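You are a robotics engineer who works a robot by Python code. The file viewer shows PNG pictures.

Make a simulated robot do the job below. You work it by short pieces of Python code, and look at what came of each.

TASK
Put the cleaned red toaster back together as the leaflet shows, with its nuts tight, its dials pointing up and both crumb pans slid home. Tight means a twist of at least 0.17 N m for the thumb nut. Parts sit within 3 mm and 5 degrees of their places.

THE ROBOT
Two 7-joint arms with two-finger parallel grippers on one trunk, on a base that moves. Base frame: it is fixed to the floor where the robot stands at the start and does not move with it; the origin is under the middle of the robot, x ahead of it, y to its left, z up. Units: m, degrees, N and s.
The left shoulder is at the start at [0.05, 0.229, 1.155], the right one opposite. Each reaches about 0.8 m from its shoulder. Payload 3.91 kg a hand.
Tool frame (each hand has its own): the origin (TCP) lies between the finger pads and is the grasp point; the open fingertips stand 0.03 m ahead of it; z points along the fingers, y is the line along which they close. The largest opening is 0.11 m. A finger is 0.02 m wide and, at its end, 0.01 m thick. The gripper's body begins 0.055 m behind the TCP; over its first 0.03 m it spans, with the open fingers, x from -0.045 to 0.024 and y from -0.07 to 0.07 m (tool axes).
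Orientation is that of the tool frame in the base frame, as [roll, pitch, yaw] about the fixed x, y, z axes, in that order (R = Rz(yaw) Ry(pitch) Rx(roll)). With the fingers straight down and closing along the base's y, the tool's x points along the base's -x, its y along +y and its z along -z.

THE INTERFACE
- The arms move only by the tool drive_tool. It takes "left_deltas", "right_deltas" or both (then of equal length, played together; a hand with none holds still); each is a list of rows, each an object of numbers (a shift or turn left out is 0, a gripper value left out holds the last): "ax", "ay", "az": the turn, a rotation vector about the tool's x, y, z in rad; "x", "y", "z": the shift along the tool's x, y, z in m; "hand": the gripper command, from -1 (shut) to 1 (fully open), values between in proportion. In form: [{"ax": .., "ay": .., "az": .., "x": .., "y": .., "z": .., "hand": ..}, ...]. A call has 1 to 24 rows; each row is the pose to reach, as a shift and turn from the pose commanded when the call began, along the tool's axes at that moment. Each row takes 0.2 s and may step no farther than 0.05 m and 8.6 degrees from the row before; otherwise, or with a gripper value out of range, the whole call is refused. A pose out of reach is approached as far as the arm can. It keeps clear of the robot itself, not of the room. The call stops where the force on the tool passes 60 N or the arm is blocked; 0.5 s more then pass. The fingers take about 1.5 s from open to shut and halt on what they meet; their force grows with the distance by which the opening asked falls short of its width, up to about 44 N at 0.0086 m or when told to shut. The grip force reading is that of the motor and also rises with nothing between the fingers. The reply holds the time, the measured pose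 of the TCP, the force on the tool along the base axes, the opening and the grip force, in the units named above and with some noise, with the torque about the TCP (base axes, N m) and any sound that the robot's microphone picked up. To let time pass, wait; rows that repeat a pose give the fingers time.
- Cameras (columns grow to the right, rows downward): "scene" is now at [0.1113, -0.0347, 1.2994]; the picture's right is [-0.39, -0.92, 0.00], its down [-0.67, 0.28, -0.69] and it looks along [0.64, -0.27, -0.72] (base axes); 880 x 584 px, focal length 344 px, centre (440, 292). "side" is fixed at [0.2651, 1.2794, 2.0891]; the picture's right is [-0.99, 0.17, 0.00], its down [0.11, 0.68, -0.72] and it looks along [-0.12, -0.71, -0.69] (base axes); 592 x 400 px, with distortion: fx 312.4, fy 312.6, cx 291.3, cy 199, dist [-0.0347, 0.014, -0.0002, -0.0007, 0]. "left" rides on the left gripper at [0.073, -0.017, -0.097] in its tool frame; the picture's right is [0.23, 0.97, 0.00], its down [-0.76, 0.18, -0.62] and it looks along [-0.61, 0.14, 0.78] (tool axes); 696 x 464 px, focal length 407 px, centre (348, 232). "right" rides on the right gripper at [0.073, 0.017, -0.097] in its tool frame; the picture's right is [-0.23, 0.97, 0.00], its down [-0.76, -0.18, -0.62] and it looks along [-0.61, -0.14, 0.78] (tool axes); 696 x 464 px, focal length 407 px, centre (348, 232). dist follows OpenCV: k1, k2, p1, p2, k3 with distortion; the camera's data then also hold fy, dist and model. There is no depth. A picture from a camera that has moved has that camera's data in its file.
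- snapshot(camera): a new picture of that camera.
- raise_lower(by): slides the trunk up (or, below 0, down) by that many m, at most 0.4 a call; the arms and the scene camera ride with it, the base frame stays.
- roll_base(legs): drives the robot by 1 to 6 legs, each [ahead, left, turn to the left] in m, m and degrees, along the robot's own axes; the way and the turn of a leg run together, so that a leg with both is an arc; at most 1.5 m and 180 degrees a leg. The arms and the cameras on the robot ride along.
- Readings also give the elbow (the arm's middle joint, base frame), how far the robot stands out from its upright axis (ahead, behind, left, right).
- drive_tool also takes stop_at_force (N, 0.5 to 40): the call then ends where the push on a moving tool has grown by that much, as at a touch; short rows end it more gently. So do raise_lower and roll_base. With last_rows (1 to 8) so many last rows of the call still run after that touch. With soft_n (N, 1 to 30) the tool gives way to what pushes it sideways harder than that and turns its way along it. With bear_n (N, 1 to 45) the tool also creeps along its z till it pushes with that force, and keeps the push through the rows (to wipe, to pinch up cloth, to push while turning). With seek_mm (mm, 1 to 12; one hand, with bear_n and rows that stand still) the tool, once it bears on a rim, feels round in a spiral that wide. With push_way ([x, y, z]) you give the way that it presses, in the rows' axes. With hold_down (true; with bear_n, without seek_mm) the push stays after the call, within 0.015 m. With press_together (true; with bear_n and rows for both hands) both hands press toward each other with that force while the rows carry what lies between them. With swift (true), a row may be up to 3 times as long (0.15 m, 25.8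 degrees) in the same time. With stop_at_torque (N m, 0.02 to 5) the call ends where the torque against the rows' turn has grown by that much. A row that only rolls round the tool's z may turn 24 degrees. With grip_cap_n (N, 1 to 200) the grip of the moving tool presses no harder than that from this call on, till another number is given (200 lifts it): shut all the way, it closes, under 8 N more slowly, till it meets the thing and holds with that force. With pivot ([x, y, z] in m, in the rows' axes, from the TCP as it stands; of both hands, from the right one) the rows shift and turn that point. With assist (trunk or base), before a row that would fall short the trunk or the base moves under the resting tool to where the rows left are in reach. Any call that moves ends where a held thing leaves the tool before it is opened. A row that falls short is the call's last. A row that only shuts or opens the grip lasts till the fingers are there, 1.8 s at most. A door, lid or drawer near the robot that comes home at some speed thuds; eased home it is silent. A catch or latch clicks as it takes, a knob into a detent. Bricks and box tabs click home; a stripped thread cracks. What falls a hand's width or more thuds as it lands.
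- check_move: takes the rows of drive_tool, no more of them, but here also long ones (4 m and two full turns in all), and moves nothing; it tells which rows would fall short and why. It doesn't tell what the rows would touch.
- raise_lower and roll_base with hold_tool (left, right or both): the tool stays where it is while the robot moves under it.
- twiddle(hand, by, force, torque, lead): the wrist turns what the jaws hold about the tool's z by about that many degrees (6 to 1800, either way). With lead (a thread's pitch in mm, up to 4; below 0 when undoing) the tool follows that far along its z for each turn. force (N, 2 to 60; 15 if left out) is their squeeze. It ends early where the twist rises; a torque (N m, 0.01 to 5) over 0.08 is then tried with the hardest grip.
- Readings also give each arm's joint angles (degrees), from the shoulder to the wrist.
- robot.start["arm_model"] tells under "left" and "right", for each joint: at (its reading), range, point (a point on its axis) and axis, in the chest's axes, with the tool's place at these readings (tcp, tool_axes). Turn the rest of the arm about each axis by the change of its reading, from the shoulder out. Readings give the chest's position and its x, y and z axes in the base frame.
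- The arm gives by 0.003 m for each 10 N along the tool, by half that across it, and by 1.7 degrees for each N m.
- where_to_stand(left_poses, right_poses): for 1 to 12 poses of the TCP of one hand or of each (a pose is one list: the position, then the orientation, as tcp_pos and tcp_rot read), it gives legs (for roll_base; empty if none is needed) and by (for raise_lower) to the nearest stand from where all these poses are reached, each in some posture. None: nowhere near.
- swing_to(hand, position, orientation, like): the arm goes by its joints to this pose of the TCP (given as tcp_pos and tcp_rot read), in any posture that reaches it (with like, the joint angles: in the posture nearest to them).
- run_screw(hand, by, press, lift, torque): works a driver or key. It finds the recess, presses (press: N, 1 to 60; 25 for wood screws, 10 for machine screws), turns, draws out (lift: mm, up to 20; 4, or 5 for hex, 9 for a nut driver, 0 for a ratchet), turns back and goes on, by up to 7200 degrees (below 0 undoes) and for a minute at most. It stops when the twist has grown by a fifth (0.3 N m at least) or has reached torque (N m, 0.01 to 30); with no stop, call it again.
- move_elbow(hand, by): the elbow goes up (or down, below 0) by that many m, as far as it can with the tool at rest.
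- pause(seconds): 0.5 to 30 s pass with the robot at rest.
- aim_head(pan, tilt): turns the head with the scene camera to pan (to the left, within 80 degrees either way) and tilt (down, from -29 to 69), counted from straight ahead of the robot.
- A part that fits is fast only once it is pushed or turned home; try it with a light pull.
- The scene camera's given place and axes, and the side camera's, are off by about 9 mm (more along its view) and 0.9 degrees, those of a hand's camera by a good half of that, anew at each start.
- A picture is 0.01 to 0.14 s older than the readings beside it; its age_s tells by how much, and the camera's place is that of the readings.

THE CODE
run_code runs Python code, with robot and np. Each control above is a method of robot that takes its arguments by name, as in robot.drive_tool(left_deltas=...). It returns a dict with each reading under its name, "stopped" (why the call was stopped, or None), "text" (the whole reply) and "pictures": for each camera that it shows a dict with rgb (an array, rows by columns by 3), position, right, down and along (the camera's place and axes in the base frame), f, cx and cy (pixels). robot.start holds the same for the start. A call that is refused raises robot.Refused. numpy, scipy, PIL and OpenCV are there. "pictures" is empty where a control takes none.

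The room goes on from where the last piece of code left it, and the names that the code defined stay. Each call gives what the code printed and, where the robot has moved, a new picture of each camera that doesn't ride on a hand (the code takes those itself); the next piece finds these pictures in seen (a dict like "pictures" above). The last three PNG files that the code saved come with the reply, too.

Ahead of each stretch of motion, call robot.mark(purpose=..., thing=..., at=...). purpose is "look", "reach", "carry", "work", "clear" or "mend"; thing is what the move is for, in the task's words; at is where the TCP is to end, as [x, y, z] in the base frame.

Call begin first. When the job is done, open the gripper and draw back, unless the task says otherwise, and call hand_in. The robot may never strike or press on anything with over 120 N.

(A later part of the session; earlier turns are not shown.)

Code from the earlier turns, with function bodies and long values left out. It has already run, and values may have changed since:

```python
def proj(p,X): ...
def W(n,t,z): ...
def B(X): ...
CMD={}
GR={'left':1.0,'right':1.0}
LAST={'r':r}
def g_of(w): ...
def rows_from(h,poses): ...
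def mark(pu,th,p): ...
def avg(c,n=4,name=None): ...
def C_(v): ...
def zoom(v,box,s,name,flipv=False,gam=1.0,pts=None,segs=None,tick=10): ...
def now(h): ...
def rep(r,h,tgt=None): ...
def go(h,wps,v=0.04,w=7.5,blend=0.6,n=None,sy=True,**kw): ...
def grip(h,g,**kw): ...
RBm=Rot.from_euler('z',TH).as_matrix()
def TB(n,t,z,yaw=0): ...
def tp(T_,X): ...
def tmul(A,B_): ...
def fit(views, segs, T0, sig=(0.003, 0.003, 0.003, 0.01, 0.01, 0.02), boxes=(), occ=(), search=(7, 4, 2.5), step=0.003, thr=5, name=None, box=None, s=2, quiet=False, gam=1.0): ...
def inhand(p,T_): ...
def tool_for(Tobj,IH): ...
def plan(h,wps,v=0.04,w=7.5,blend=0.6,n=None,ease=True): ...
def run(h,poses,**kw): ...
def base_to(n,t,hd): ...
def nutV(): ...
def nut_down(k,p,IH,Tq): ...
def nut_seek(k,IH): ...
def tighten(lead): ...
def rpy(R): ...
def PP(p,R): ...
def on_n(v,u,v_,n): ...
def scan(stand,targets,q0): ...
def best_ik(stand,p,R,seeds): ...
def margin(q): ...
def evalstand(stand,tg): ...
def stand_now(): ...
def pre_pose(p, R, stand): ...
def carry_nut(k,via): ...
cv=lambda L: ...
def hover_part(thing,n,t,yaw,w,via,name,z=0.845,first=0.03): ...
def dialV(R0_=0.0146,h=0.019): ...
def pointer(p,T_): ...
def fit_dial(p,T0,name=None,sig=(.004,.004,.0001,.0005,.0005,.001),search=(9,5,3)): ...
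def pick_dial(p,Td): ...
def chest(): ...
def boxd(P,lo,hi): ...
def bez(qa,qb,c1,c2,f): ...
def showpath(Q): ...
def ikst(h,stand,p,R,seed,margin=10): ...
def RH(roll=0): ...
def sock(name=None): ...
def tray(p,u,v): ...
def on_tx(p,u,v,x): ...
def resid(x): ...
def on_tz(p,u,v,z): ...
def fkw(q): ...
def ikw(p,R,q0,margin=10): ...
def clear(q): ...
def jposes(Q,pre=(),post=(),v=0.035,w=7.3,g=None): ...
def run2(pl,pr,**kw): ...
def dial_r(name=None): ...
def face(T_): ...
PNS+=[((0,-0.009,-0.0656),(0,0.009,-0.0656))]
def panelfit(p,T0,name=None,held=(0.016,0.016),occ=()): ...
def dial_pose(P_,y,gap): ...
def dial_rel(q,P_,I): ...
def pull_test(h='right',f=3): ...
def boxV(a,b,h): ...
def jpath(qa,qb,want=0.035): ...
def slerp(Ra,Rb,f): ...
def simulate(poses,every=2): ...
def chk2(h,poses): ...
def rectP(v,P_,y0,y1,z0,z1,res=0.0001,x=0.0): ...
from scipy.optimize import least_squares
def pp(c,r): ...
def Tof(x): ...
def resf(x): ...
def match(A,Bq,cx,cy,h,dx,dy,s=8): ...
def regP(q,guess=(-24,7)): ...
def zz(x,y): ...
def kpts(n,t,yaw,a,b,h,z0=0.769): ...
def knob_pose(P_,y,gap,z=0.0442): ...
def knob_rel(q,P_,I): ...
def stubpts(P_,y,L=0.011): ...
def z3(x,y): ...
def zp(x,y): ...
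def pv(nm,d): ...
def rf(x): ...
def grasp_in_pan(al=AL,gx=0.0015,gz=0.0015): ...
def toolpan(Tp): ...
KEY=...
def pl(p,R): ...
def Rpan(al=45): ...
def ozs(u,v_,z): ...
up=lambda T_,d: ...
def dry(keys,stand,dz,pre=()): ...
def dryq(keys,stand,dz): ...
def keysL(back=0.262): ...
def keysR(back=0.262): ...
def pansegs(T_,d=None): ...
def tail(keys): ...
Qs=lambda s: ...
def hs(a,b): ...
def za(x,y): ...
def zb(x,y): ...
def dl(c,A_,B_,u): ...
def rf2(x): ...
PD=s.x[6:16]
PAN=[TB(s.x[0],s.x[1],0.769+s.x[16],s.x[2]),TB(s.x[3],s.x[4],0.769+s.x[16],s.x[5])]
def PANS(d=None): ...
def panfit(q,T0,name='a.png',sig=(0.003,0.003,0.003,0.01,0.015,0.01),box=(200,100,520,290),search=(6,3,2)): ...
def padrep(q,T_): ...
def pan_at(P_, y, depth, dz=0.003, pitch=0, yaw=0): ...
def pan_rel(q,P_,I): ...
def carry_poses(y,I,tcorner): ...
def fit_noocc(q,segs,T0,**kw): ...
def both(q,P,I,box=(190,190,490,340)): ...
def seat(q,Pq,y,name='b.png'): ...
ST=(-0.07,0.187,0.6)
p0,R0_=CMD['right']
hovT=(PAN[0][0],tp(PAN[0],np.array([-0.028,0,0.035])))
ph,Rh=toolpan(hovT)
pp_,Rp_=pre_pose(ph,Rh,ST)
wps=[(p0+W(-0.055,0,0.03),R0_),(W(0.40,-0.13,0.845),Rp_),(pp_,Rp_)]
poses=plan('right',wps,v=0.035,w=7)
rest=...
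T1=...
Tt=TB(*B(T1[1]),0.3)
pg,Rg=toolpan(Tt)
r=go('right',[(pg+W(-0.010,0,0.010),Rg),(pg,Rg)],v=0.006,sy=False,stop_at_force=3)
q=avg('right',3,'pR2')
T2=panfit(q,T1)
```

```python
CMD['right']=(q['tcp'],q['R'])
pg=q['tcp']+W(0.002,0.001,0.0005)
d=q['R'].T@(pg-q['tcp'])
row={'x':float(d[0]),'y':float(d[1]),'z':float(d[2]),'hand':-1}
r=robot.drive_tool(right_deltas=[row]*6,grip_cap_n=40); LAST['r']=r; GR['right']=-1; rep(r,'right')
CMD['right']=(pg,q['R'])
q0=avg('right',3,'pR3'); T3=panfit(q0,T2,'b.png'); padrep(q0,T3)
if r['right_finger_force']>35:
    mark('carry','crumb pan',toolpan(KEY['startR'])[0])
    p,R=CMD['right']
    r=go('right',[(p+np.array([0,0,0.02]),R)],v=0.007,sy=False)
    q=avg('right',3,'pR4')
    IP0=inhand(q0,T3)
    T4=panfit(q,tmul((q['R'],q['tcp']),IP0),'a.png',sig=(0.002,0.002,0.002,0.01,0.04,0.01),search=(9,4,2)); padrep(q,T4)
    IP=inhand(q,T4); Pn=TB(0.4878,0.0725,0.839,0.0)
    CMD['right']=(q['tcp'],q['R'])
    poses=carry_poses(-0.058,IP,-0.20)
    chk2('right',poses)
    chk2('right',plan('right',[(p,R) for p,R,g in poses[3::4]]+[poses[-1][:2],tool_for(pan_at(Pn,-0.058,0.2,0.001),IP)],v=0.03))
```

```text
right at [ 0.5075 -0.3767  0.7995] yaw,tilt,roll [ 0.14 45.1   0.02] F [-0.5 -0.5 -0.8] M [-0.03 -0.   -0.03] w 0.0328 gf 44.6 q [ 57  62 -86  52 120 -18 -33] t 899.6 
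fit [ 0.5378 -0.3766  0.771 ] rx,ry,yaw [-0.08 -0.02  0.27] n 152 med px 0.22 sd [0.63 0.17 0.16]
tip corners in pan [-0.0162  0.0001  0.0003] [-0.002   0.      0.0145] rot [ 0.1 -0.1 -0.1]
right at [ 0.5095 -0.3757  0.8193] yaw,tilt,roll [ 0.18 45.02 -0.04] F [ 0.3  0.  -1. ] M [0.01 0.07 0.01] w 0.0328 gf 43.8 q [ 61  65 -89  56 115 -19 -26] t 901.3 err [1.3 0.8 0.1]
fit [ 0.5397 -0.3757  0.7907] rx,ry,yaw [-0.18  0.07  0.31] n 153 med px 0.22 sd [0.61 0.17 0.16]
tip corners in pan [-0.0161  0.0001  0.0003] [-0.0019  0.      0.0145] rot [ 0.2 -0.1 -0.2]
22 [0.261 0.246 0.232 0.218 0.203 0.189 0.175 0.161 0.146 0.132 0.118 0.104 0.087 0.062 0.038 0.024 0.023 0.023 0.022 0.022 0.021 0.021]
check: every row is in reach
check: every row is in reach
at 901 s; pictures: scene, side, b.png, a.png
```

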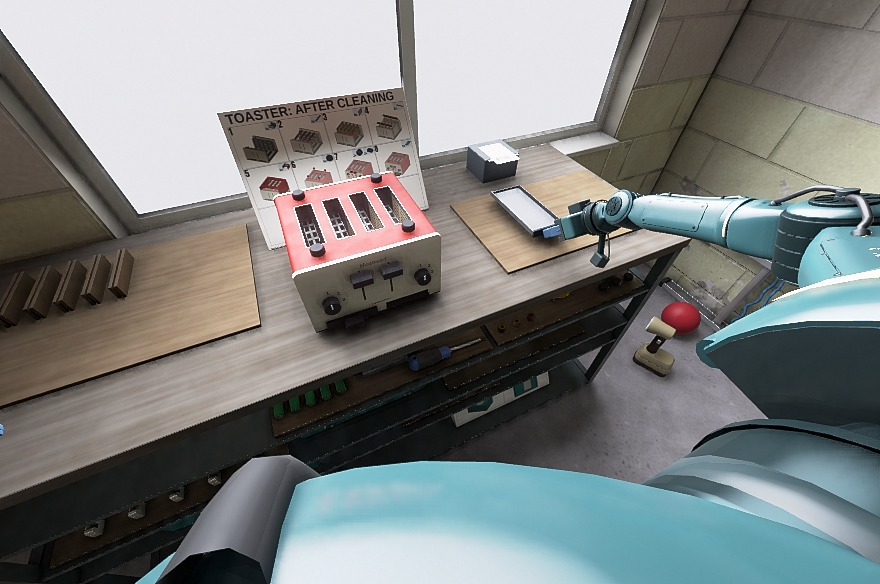

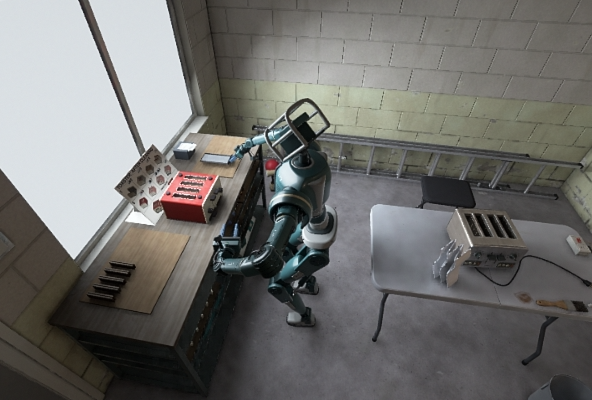

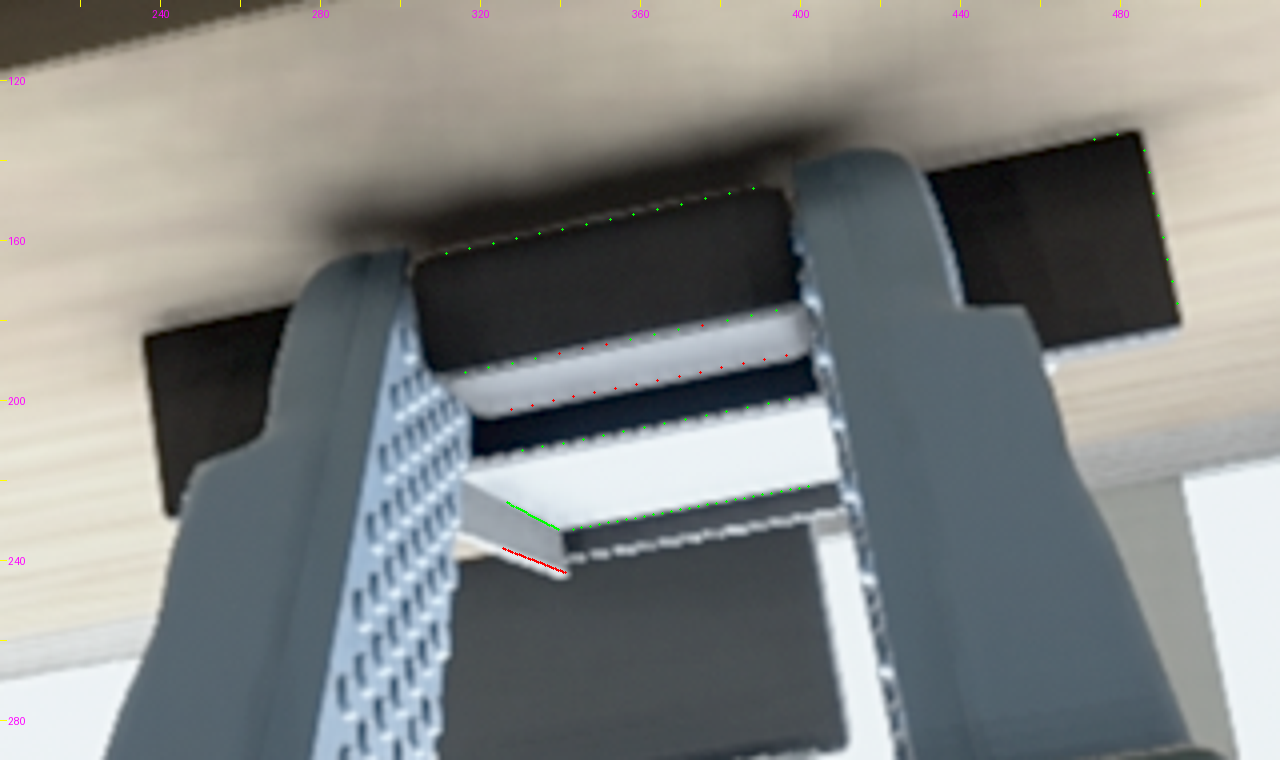

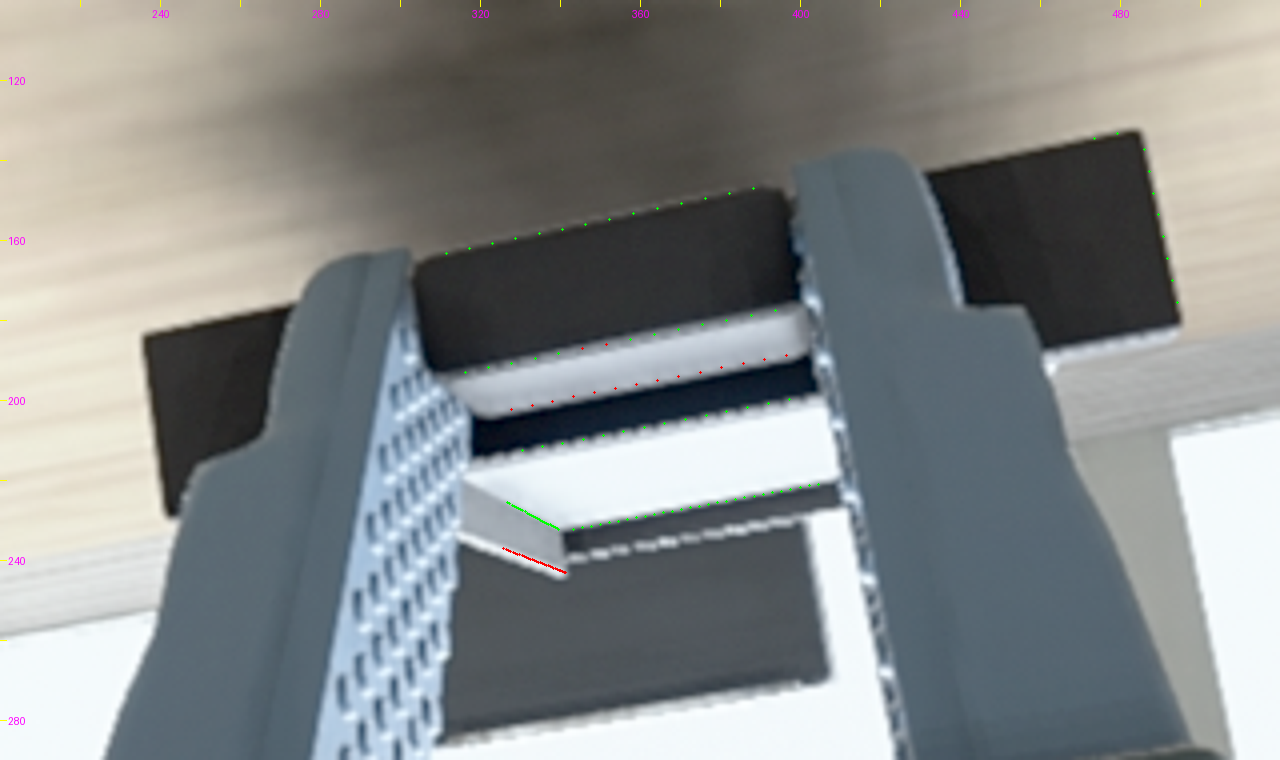

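```python
r=run('right',poses)
q=avg('right',4,'pR5'); sc=avg('scene',5,'scx')
VSR=[((0,-0.10,-0.0478),(0,-0.02,-0.0478)),((0,-0.1049,-0.056),(0,-0.1049,-0.049)),((0,-0.131,-0.052),(0,-0.131,0.01)),((0,0.131,-0.063),(0,0.131,0.0)),((0,0.112,-0.0656),(0,0.129,-0.0656)),((0,0.0253,-0.019),(0,0.0253,0.015)),((0,0.0287,-0.019),(0,0.0287,0.015))]
sg=[(tp(Pn,np.array(a,float)),tp(Pn,np.array(b,float))) for a,b in PNS]
zoom(q,(260,150,660,350),3.4,'c.png',segs=sg,gam=0.7)
T5=panfit(q,tmul((q['R'],q['tcp']),IP),'b.png',sig=(0.0005,0.001,0.001,0.005,0.02,0.01)); IP=inhand(q,T5)
P=fit([q],VSR,Pn,sig=(0.001,0.003,0.003,0.003,0.004,0.006),step=0.0015,search=(5,3,2),thr=3,name='a.png',box=(280,160,640,340),s=3.8)
L=pan_rel(q,P,IP)
```

```text
right at [ 0.3917 -0.3044  0.8199] yaw,tilt,roll [ 0.1  45.1   0.14] F [-0.2 -0.2 -0.2] M [ 0.    0.02 -0.01] w 0.0 gf 31.9 q [ 55  85 -92  97  32 -14  59] t 903.1 err [ 162.4 -318.9   12.9]
  > stopped in row 7 (right hand): the held thing left the tool; the commanded pose is now the measured one
fit [ 0.422  -0.3043  0.7912] rx,ry,yaw [-0.13 -0.73  0.46] n 10 med px 0.32 sd [0.49 1.   0.25]
fit [0.4878 0.0725 0.839 ] rx,ry,yaw [0. 0. 0.] n 0 med px None sd [1. 3. 3.]
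pan far: depth 0.1384 y -0.3751 over floor 0.0204 | plate: x -0.0658 y -0.3768 over floor 0.0178 rot [-0.13 -0.73  0.46]
at 903 s; pictures: scene, side, c.png, b.png, a.png
```

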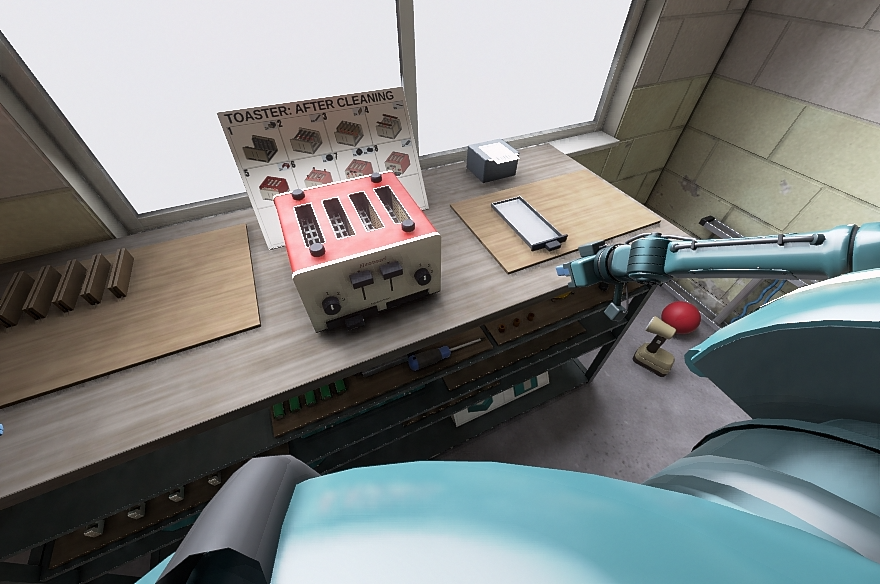

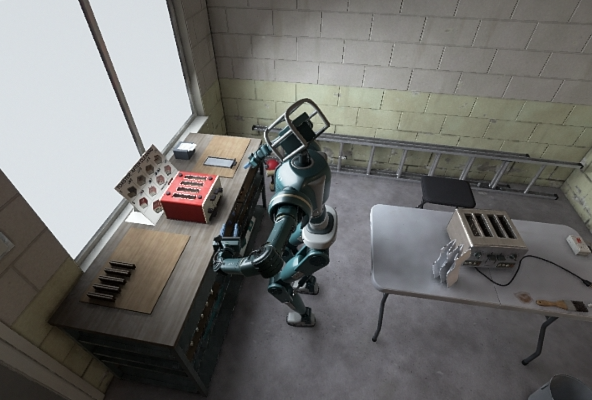

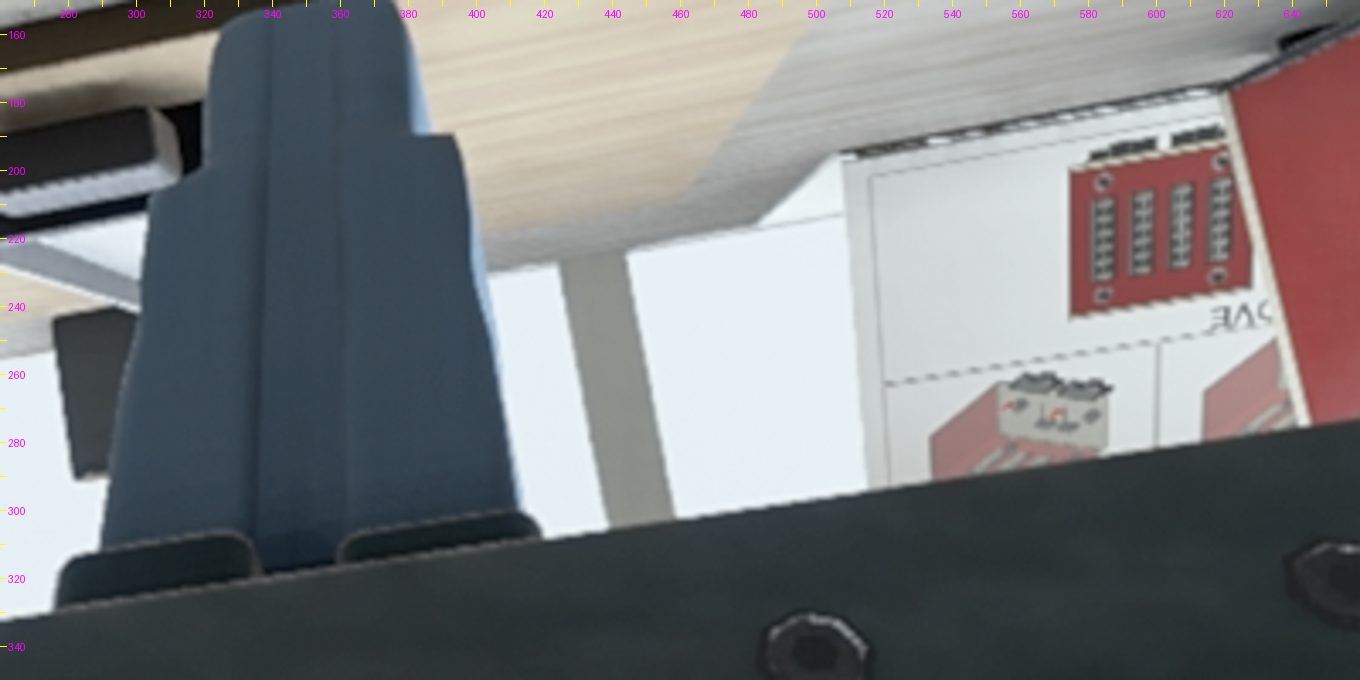

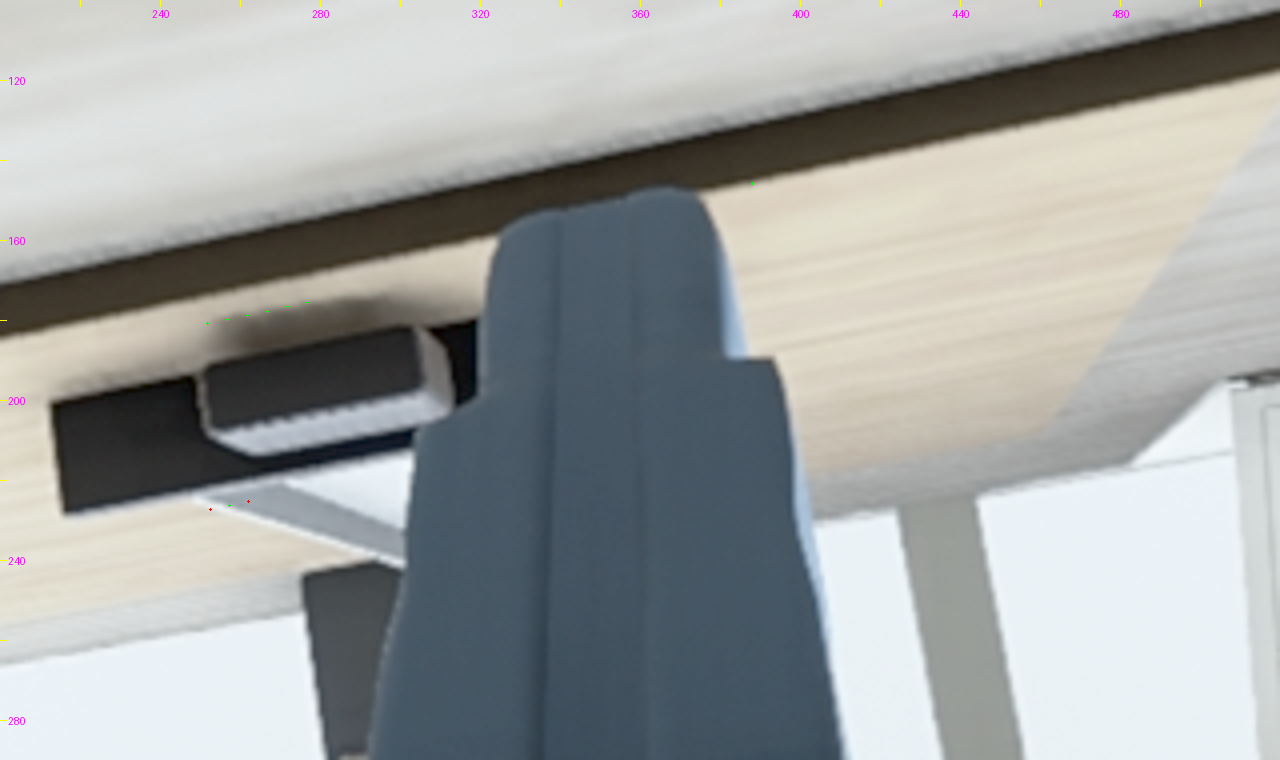

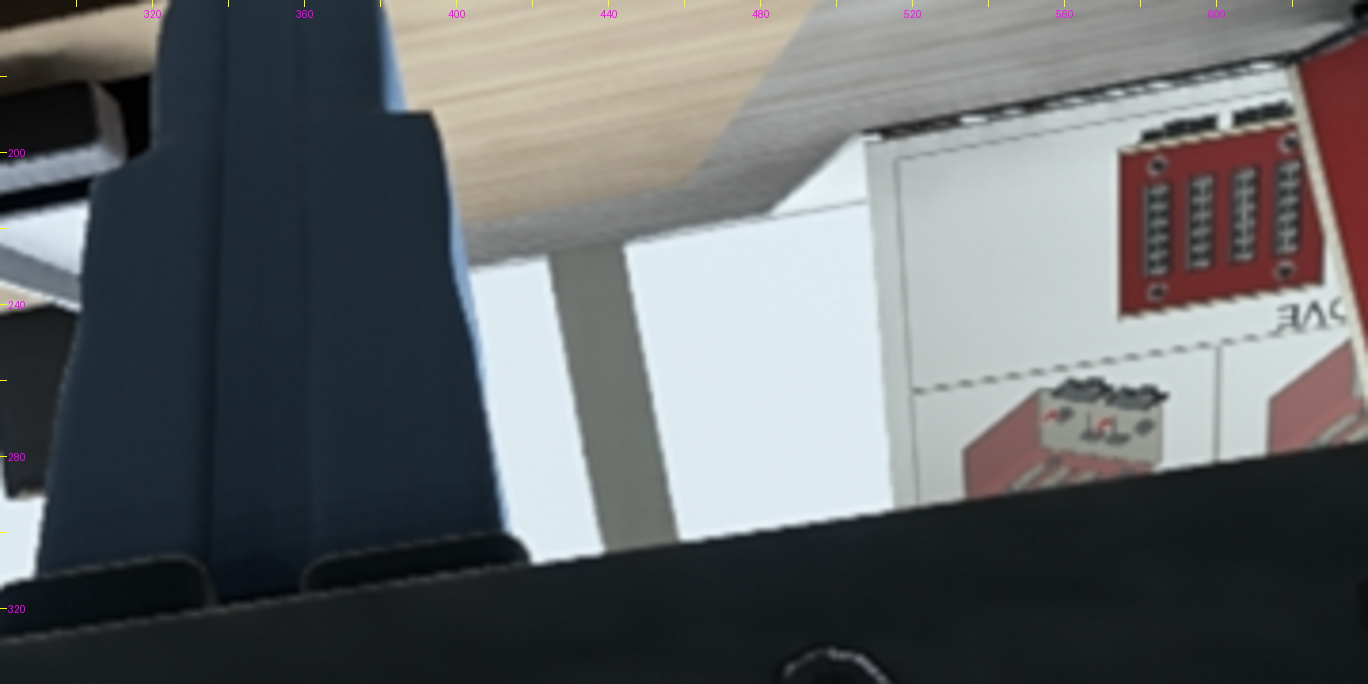

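```python
print([repr(float(g)) for p,R,g in poses])
print(GR, r['text'][:400])
print([np.round(B(p),3).tolist() for p,R,g in poses[:8]])
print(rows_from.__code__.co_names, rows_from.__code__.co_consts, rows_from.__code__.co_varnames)
zoom(sc,(470,180,610,275),9,'a.png',segs=pansegs(PAN[0]))
zoom(q,(200,160,340,260),9,'b.png',gam=0.7)
```

```text
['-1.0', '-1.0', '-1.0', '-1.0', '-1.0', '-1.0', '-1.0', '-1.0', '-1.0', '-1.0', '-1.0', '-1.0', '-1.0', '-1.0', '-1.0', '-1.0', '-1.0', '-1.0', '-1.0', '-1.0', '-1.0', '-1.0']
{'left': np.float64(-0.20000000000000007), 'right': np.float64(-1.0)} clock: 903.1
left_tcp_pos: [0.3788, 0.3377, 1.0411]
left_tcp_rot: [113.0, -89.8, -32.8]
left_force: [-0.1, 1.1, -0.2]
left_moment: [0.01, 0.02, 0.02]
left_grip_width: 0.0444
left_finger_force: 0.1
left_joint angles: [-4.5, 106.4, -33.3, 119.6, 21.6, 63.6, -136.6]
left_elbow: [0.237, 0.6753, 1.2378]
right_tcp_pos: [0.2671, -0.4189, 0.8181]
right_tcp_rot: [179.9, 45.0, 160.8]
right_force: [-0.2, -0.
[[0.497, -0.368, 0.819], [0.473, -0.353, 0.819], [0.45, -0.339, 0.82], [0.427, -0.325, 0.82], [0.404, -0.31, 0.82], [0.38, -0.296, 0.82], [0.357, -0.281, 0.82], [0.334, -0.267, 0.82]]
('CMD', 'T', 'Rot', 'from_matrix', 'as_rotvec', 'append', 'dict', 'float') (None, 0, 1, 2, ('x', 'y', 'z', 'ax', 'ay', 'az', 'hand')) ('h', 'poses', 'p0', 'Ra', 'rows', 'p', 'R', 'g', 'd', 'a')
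at 903 s; pictures: a.png, b.png
```

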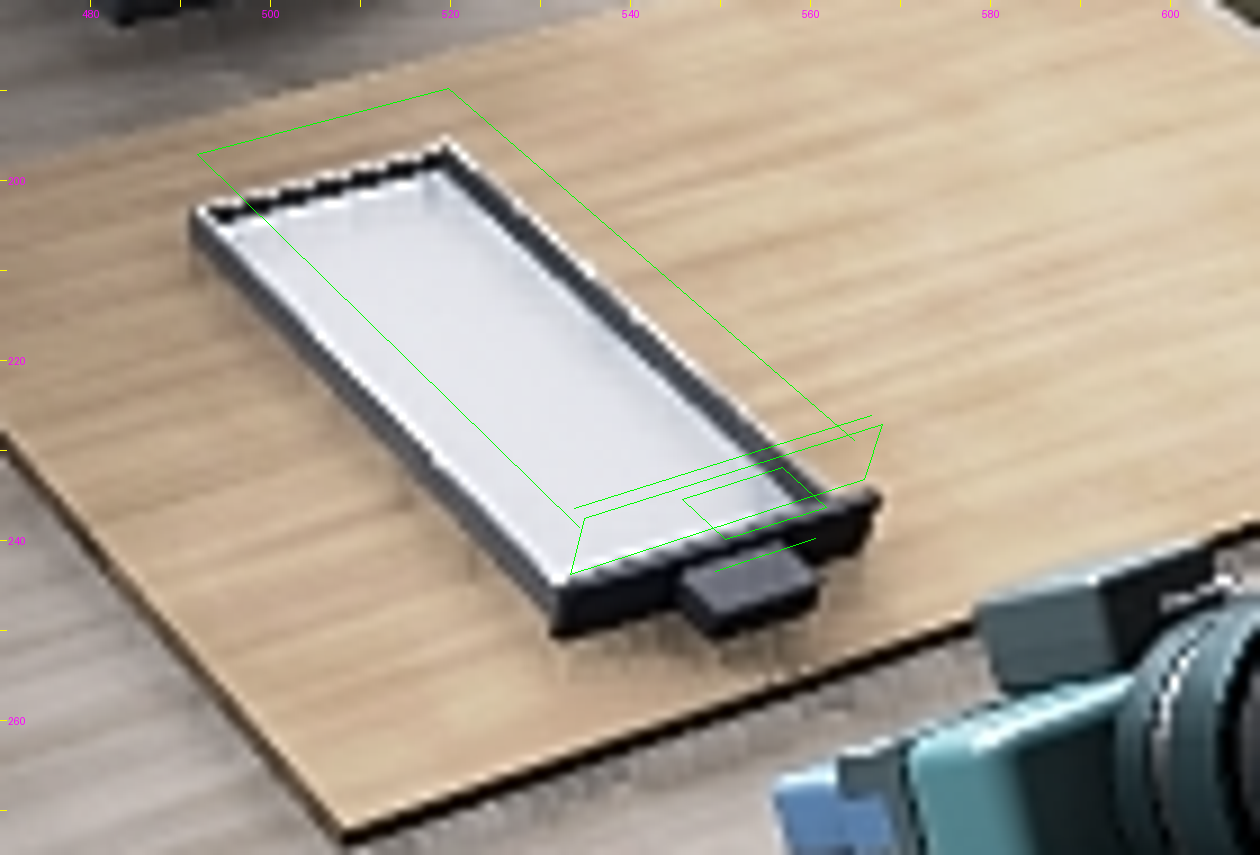

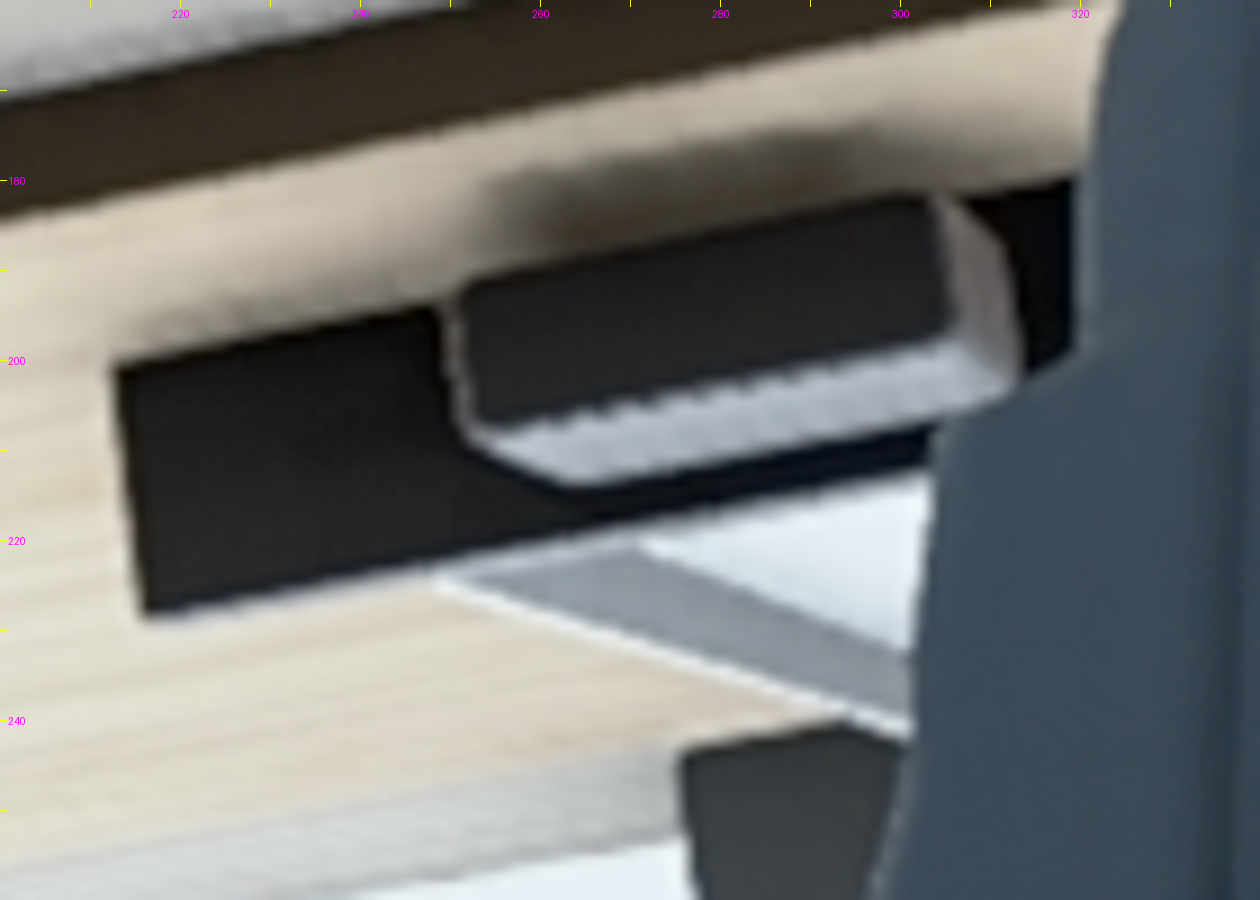

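```python
def zb2(x,y): return np.array([200+x/9,160+y/9])
def za2(x,y): return np.array([470+x/9,180+y/9])
oh={'pbfR':zb2(110,366),'ptfR':zb2(142,612),'tbfR':zb2(445,285),'tbfL':zb2(940,185),'tfR':zb2(470,435),'tfL':zb2(962,335),'tbR':zb2(560,488)}
os_={'farL':za2(192,207),'farR':za2(450,138),'pbfL':za2(551,640),'ptfR':za2(883,500),'tfL':za2(718,616),'tfR':za2(820,585)}
cq=C_(q); cs=C_(sc)
def rf3(x):
    T_=TB(x[0],x[1],0.7712,x[2])
    return np.concatenate([proj(cq,tp(T_,pv(k,PD)))-u for k,u in oh.items()]+[(proj(cs,tp(T_,pv(k,PD)))-u-x[3:5])*1.5 for k,u in os_.items()])
s=least_squares(rf3,[0.52,-0.365,0,0,0]); print(np.round(s.x,4),np.round(s.fun,1))
Tm=TB(s.x[0],s.x[1],0.7712,s.x[2])
hovT=(Tm[0],tp(Tm,np.array([-0.028,0,0.025])))
ph,Rh=toolpan(hovT); print(B(ph))
mark('mend','crumb pan',toolpan(Tm)[0])
CMD['right']=now('right')
poses=plan('right',[(ph,Rh,g_of(0.046))],v=0.022,w=7)
poses=[(p,R,g_of(0.046)) for p,R,g in poses]
o=chk2('right',poses)
if 'every row' in o['text'] and np.abs(s.fun).max()<4:
    r=run('right',poses)
    q=avg('right',3,'pR6')
    T1=panfit(q,Tm,'a.png',box=(200,50,520,260),search=(14,7,3),sig=(0.004,0.005,0.003,0.01,0.01,0.02))
```

```text
[ 0.5134 -0.3601 -1.307   0.8418  0.0847] [-0.2 -0.2 -0.3  0.8  0.5 -0.7 -0.6 -0.2  0.1  0.2 -0.4  0.9  0.9 -1.   0.1 -0.3  0.3  0.4  0.6  1.  -0.3 -0.4 -0.7 -0.3 -0.1 -0.4]
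[ 0.4552 -0.3587  0.8248]
check: every row is in reach
right at [ 0.4553 -0.3598  0.8272] yaw,tilt,roll [-0.79 44.86 -0.52] F [-0.3  0.3  0.3] M [0.01 0.01 0.04] w 0.0461 gf 0.2 q [  69   76 -102   76   87  -12    6] t 904.5 err [ 0.2 -1.1  2.5]
fit [ 0.5135 -0.3603  0.7715] rx,ry,yaw [-1.03 -0.03 -3.7 ] n 208 med px 0.25 sd [0.45 0.13 0.17]
at 905 s; pictures: scene, side, a.png
```

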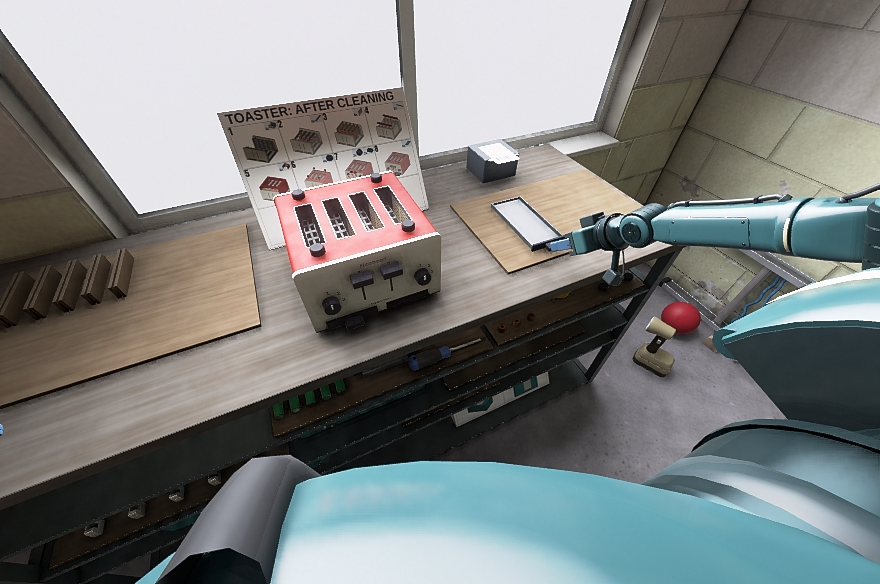

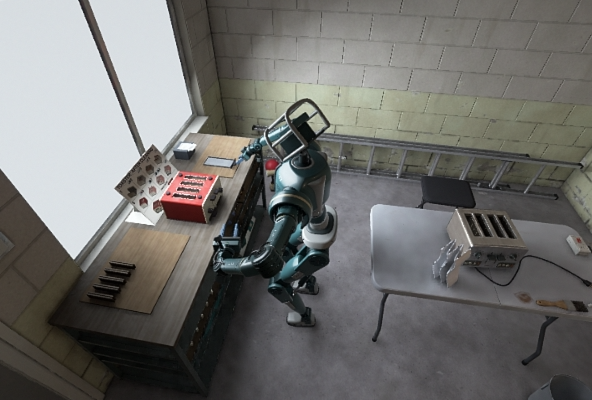

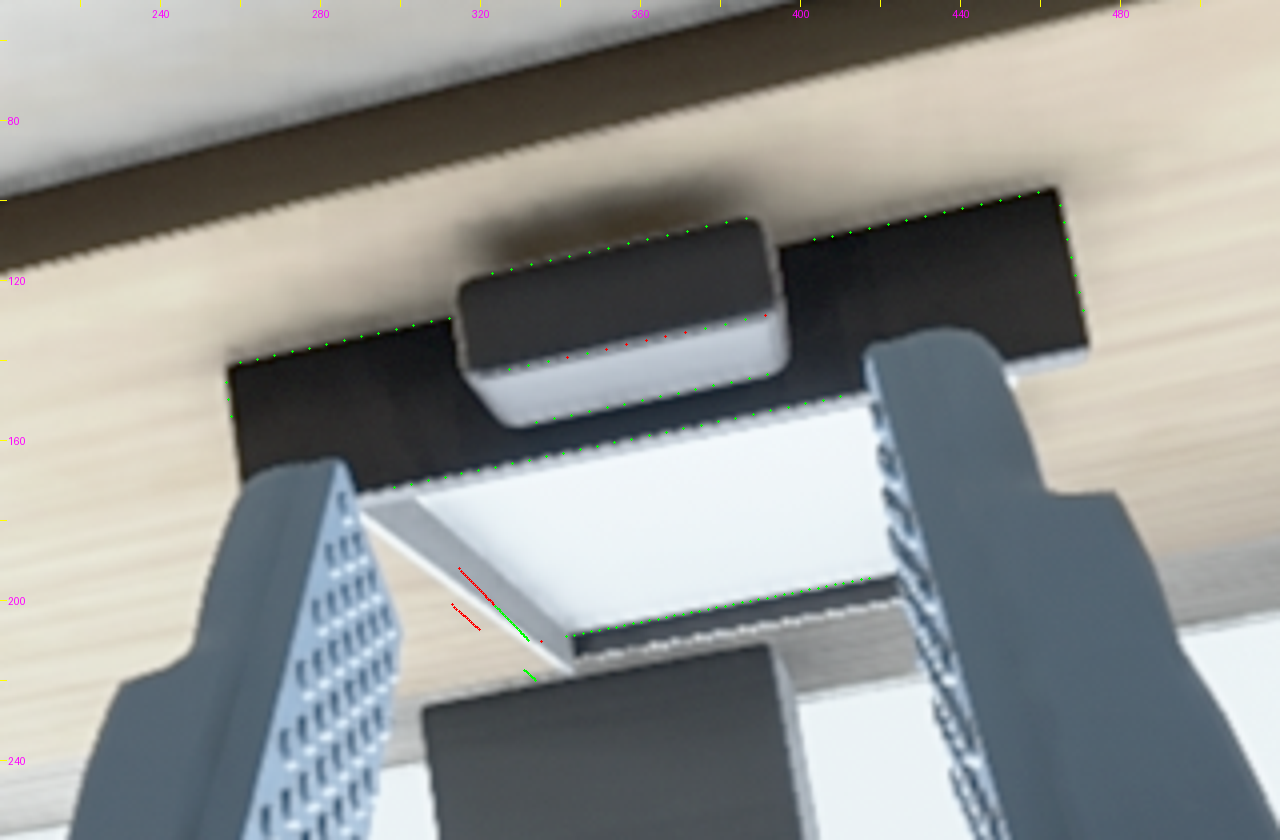

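```python
T1=panfit(q,TB(0.5135,-0.3603,0.7715,-1.1),'b.png',box=(200,50,520,260),search=(3,2.5,2))
yw=np.degrees(np.arctan2(*(RBm.T@T1[0])[[1,0],0])); print(yw)
Tt=TB(*B(T1[1]),yw-0.15)
GP=grasp_in_pan(45,gx=0.001,gz=0.0003)
pg,Rg=toolpan(Tt); print(B(pg))
CMD['right']=(q['tcp'],q['R'])
if abs(yw+1.2)<1:
    r=go('right',[(pg+W(-0.010,0,0.010),Rg),(pg,Rg)],v=0.006,sy=False,stop_at_force=3)
    q=avg('right',3,'pR7')
    T2=panfit(q,T1,search=(5,3,2)); padrep(q,T2)
```

```text
fit [ 0.5131 -0.3607  0.7716] rx,ry,yaw [ 0.03  0.01 -0.82] n 237 med px 0.13 sd [0.32 0.09 0.12]
-0.8205429903565403
[ 0.4839 -0.3602  0.8001]
right at [ 0.4847 -0.3615  0.7991] yaw,tilt,roll [-1.07 45.1   0.18] F [-0.7  0.3 -0.2] M [ 0.   -0.03  0.  ] w 0.0461 gf 0.0 q [ 64  68 -99  65 107 -11 -13] t 907.2 err [ 0.9 -1.3 -1. ]
fit [ 0.5143 -0.3606  0.7718] rx,ry,yaw [ 0.07  0.   -0.91] n 197 med px 0.18 sd [0.6  0.61 0.14]
tip corners in pan [-0.0154 -0.0013 -0.0009] [-0.0013 -0.0014  0.0133] rot [ 0.1 -0.1 -0. ]
at 907 s; pictures: scene, side, b.png, a.png
```

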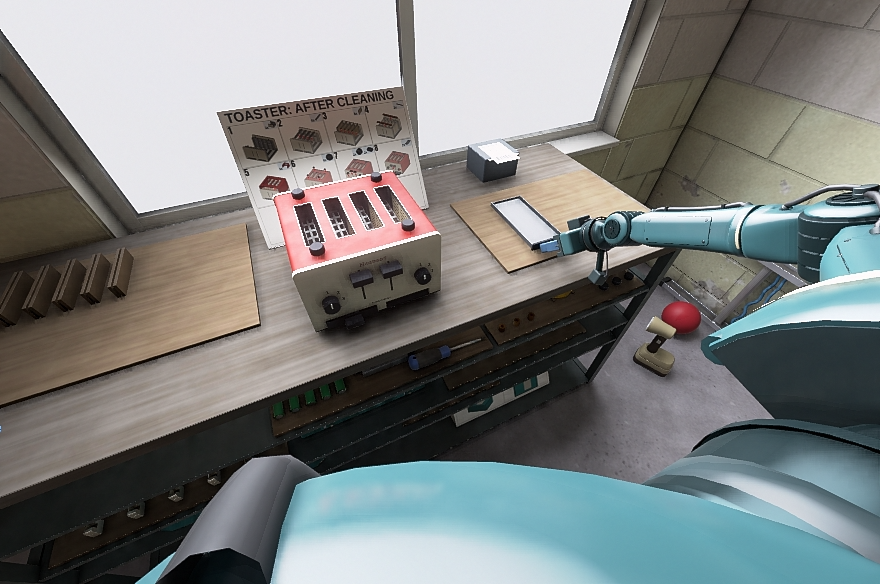

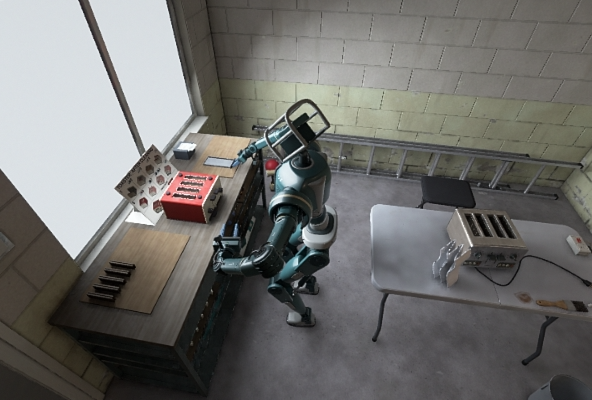

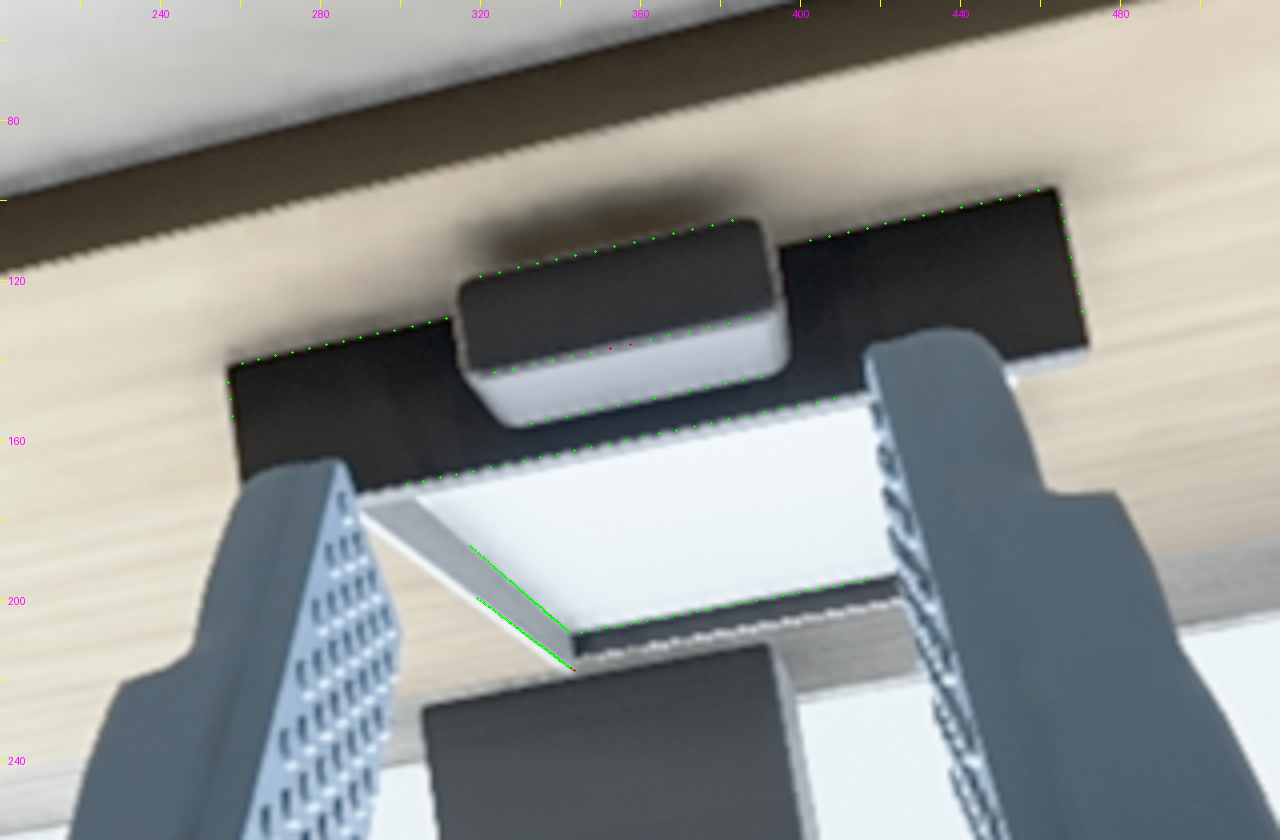

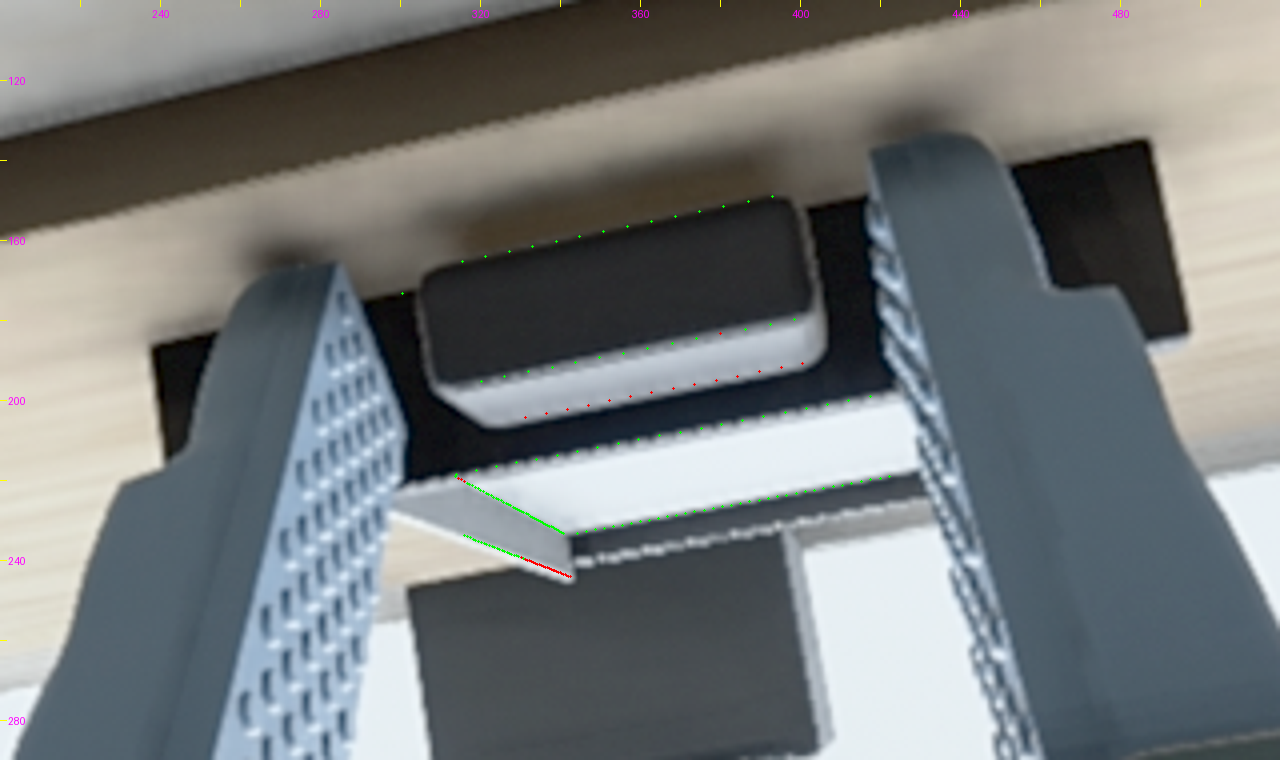

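```python
CMD['right']=(q['tcp'],q['R'])
r=grip('right',-1,grip_cap_n=33)
q0=avg('right',3,'pR8'); T3=panfit(q0,T2,'b.png',search=(5,3,2)); padrep(q0,T3)
mark('carry','crumb pan',toolpan(KEY['startR'])[0])
p,R=CMD['right']
r=go('right',[(p+np.array([0,0,0.022]),R)],v=0.007,sy=False)
q=avg('right',3,'pR9')
IP0=inhand(q0,T3)
T4=panfit(q,tmul((q['R'],q['tcp']),IP0),'a.png',sig=(0.002,0.002,0.002,0.01,0.04,0.01),search=(6,3,2)); padrep(q,T4)
IP=inhand(q,T4)
CMD['right']=(q['tcp'],q['R'])
wA=[tool_for(TB(0.36,-0.265,0.794,0),IP)]
posesA=plan('right',wA,v=0.015,w=5); print(len(posesA)); chk2('right',posesA)
```

```text
right at [ 0.4848 -0.3613  0.7994] yaw,tilt,roll [-1.08 45.15  0.17] F [ 0.2  0.7 -0.3] M [-0.03  0.01  0.01] w 0.0328 gf 30.5 q [ 64  68 -99  65 107 -11 -13] t 908.2 
fit [ 0.5144 -0.3619  0.7717] rx,ry,yaw [-0.02 -0.01 -0.6 ] n 154 med px 0.17 sd [0.61 0.17 0.15]
tip corners in pan [-0.0154  0.0003 -0.0006] [-0.0013  0.0001  0.0136] rot [ 0.1 -0.1 -0.4]
right at [ 0.4848 -0.3618  0.8206] yaw,tilt,roll [-1.15 45.06  0.21] F [ 0.3  0.1 -1.2] M [-0.01  0.1  -0.02] w 0.0328 gf 29.9 q [  68   70 -101   68  101  -13   -7] t 909.5 err [ 0.  -0.3 -0.5]
fit [ 0.5148 -0.3623  0.7928] rx,ry,yaw [-0.1   0.09 -0.7 ] n 155 med px 0.21 sd [0.62 0.17 0.15]
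tip corners in pan [-0.0158  0.0002 -0.0005] [-0.0017  0.      0.0137] rot [ 0.2 -0.1 -0.3]
15
check: every row is in reach
at 909 s; pictures: scene, side, b.png, a.png
```

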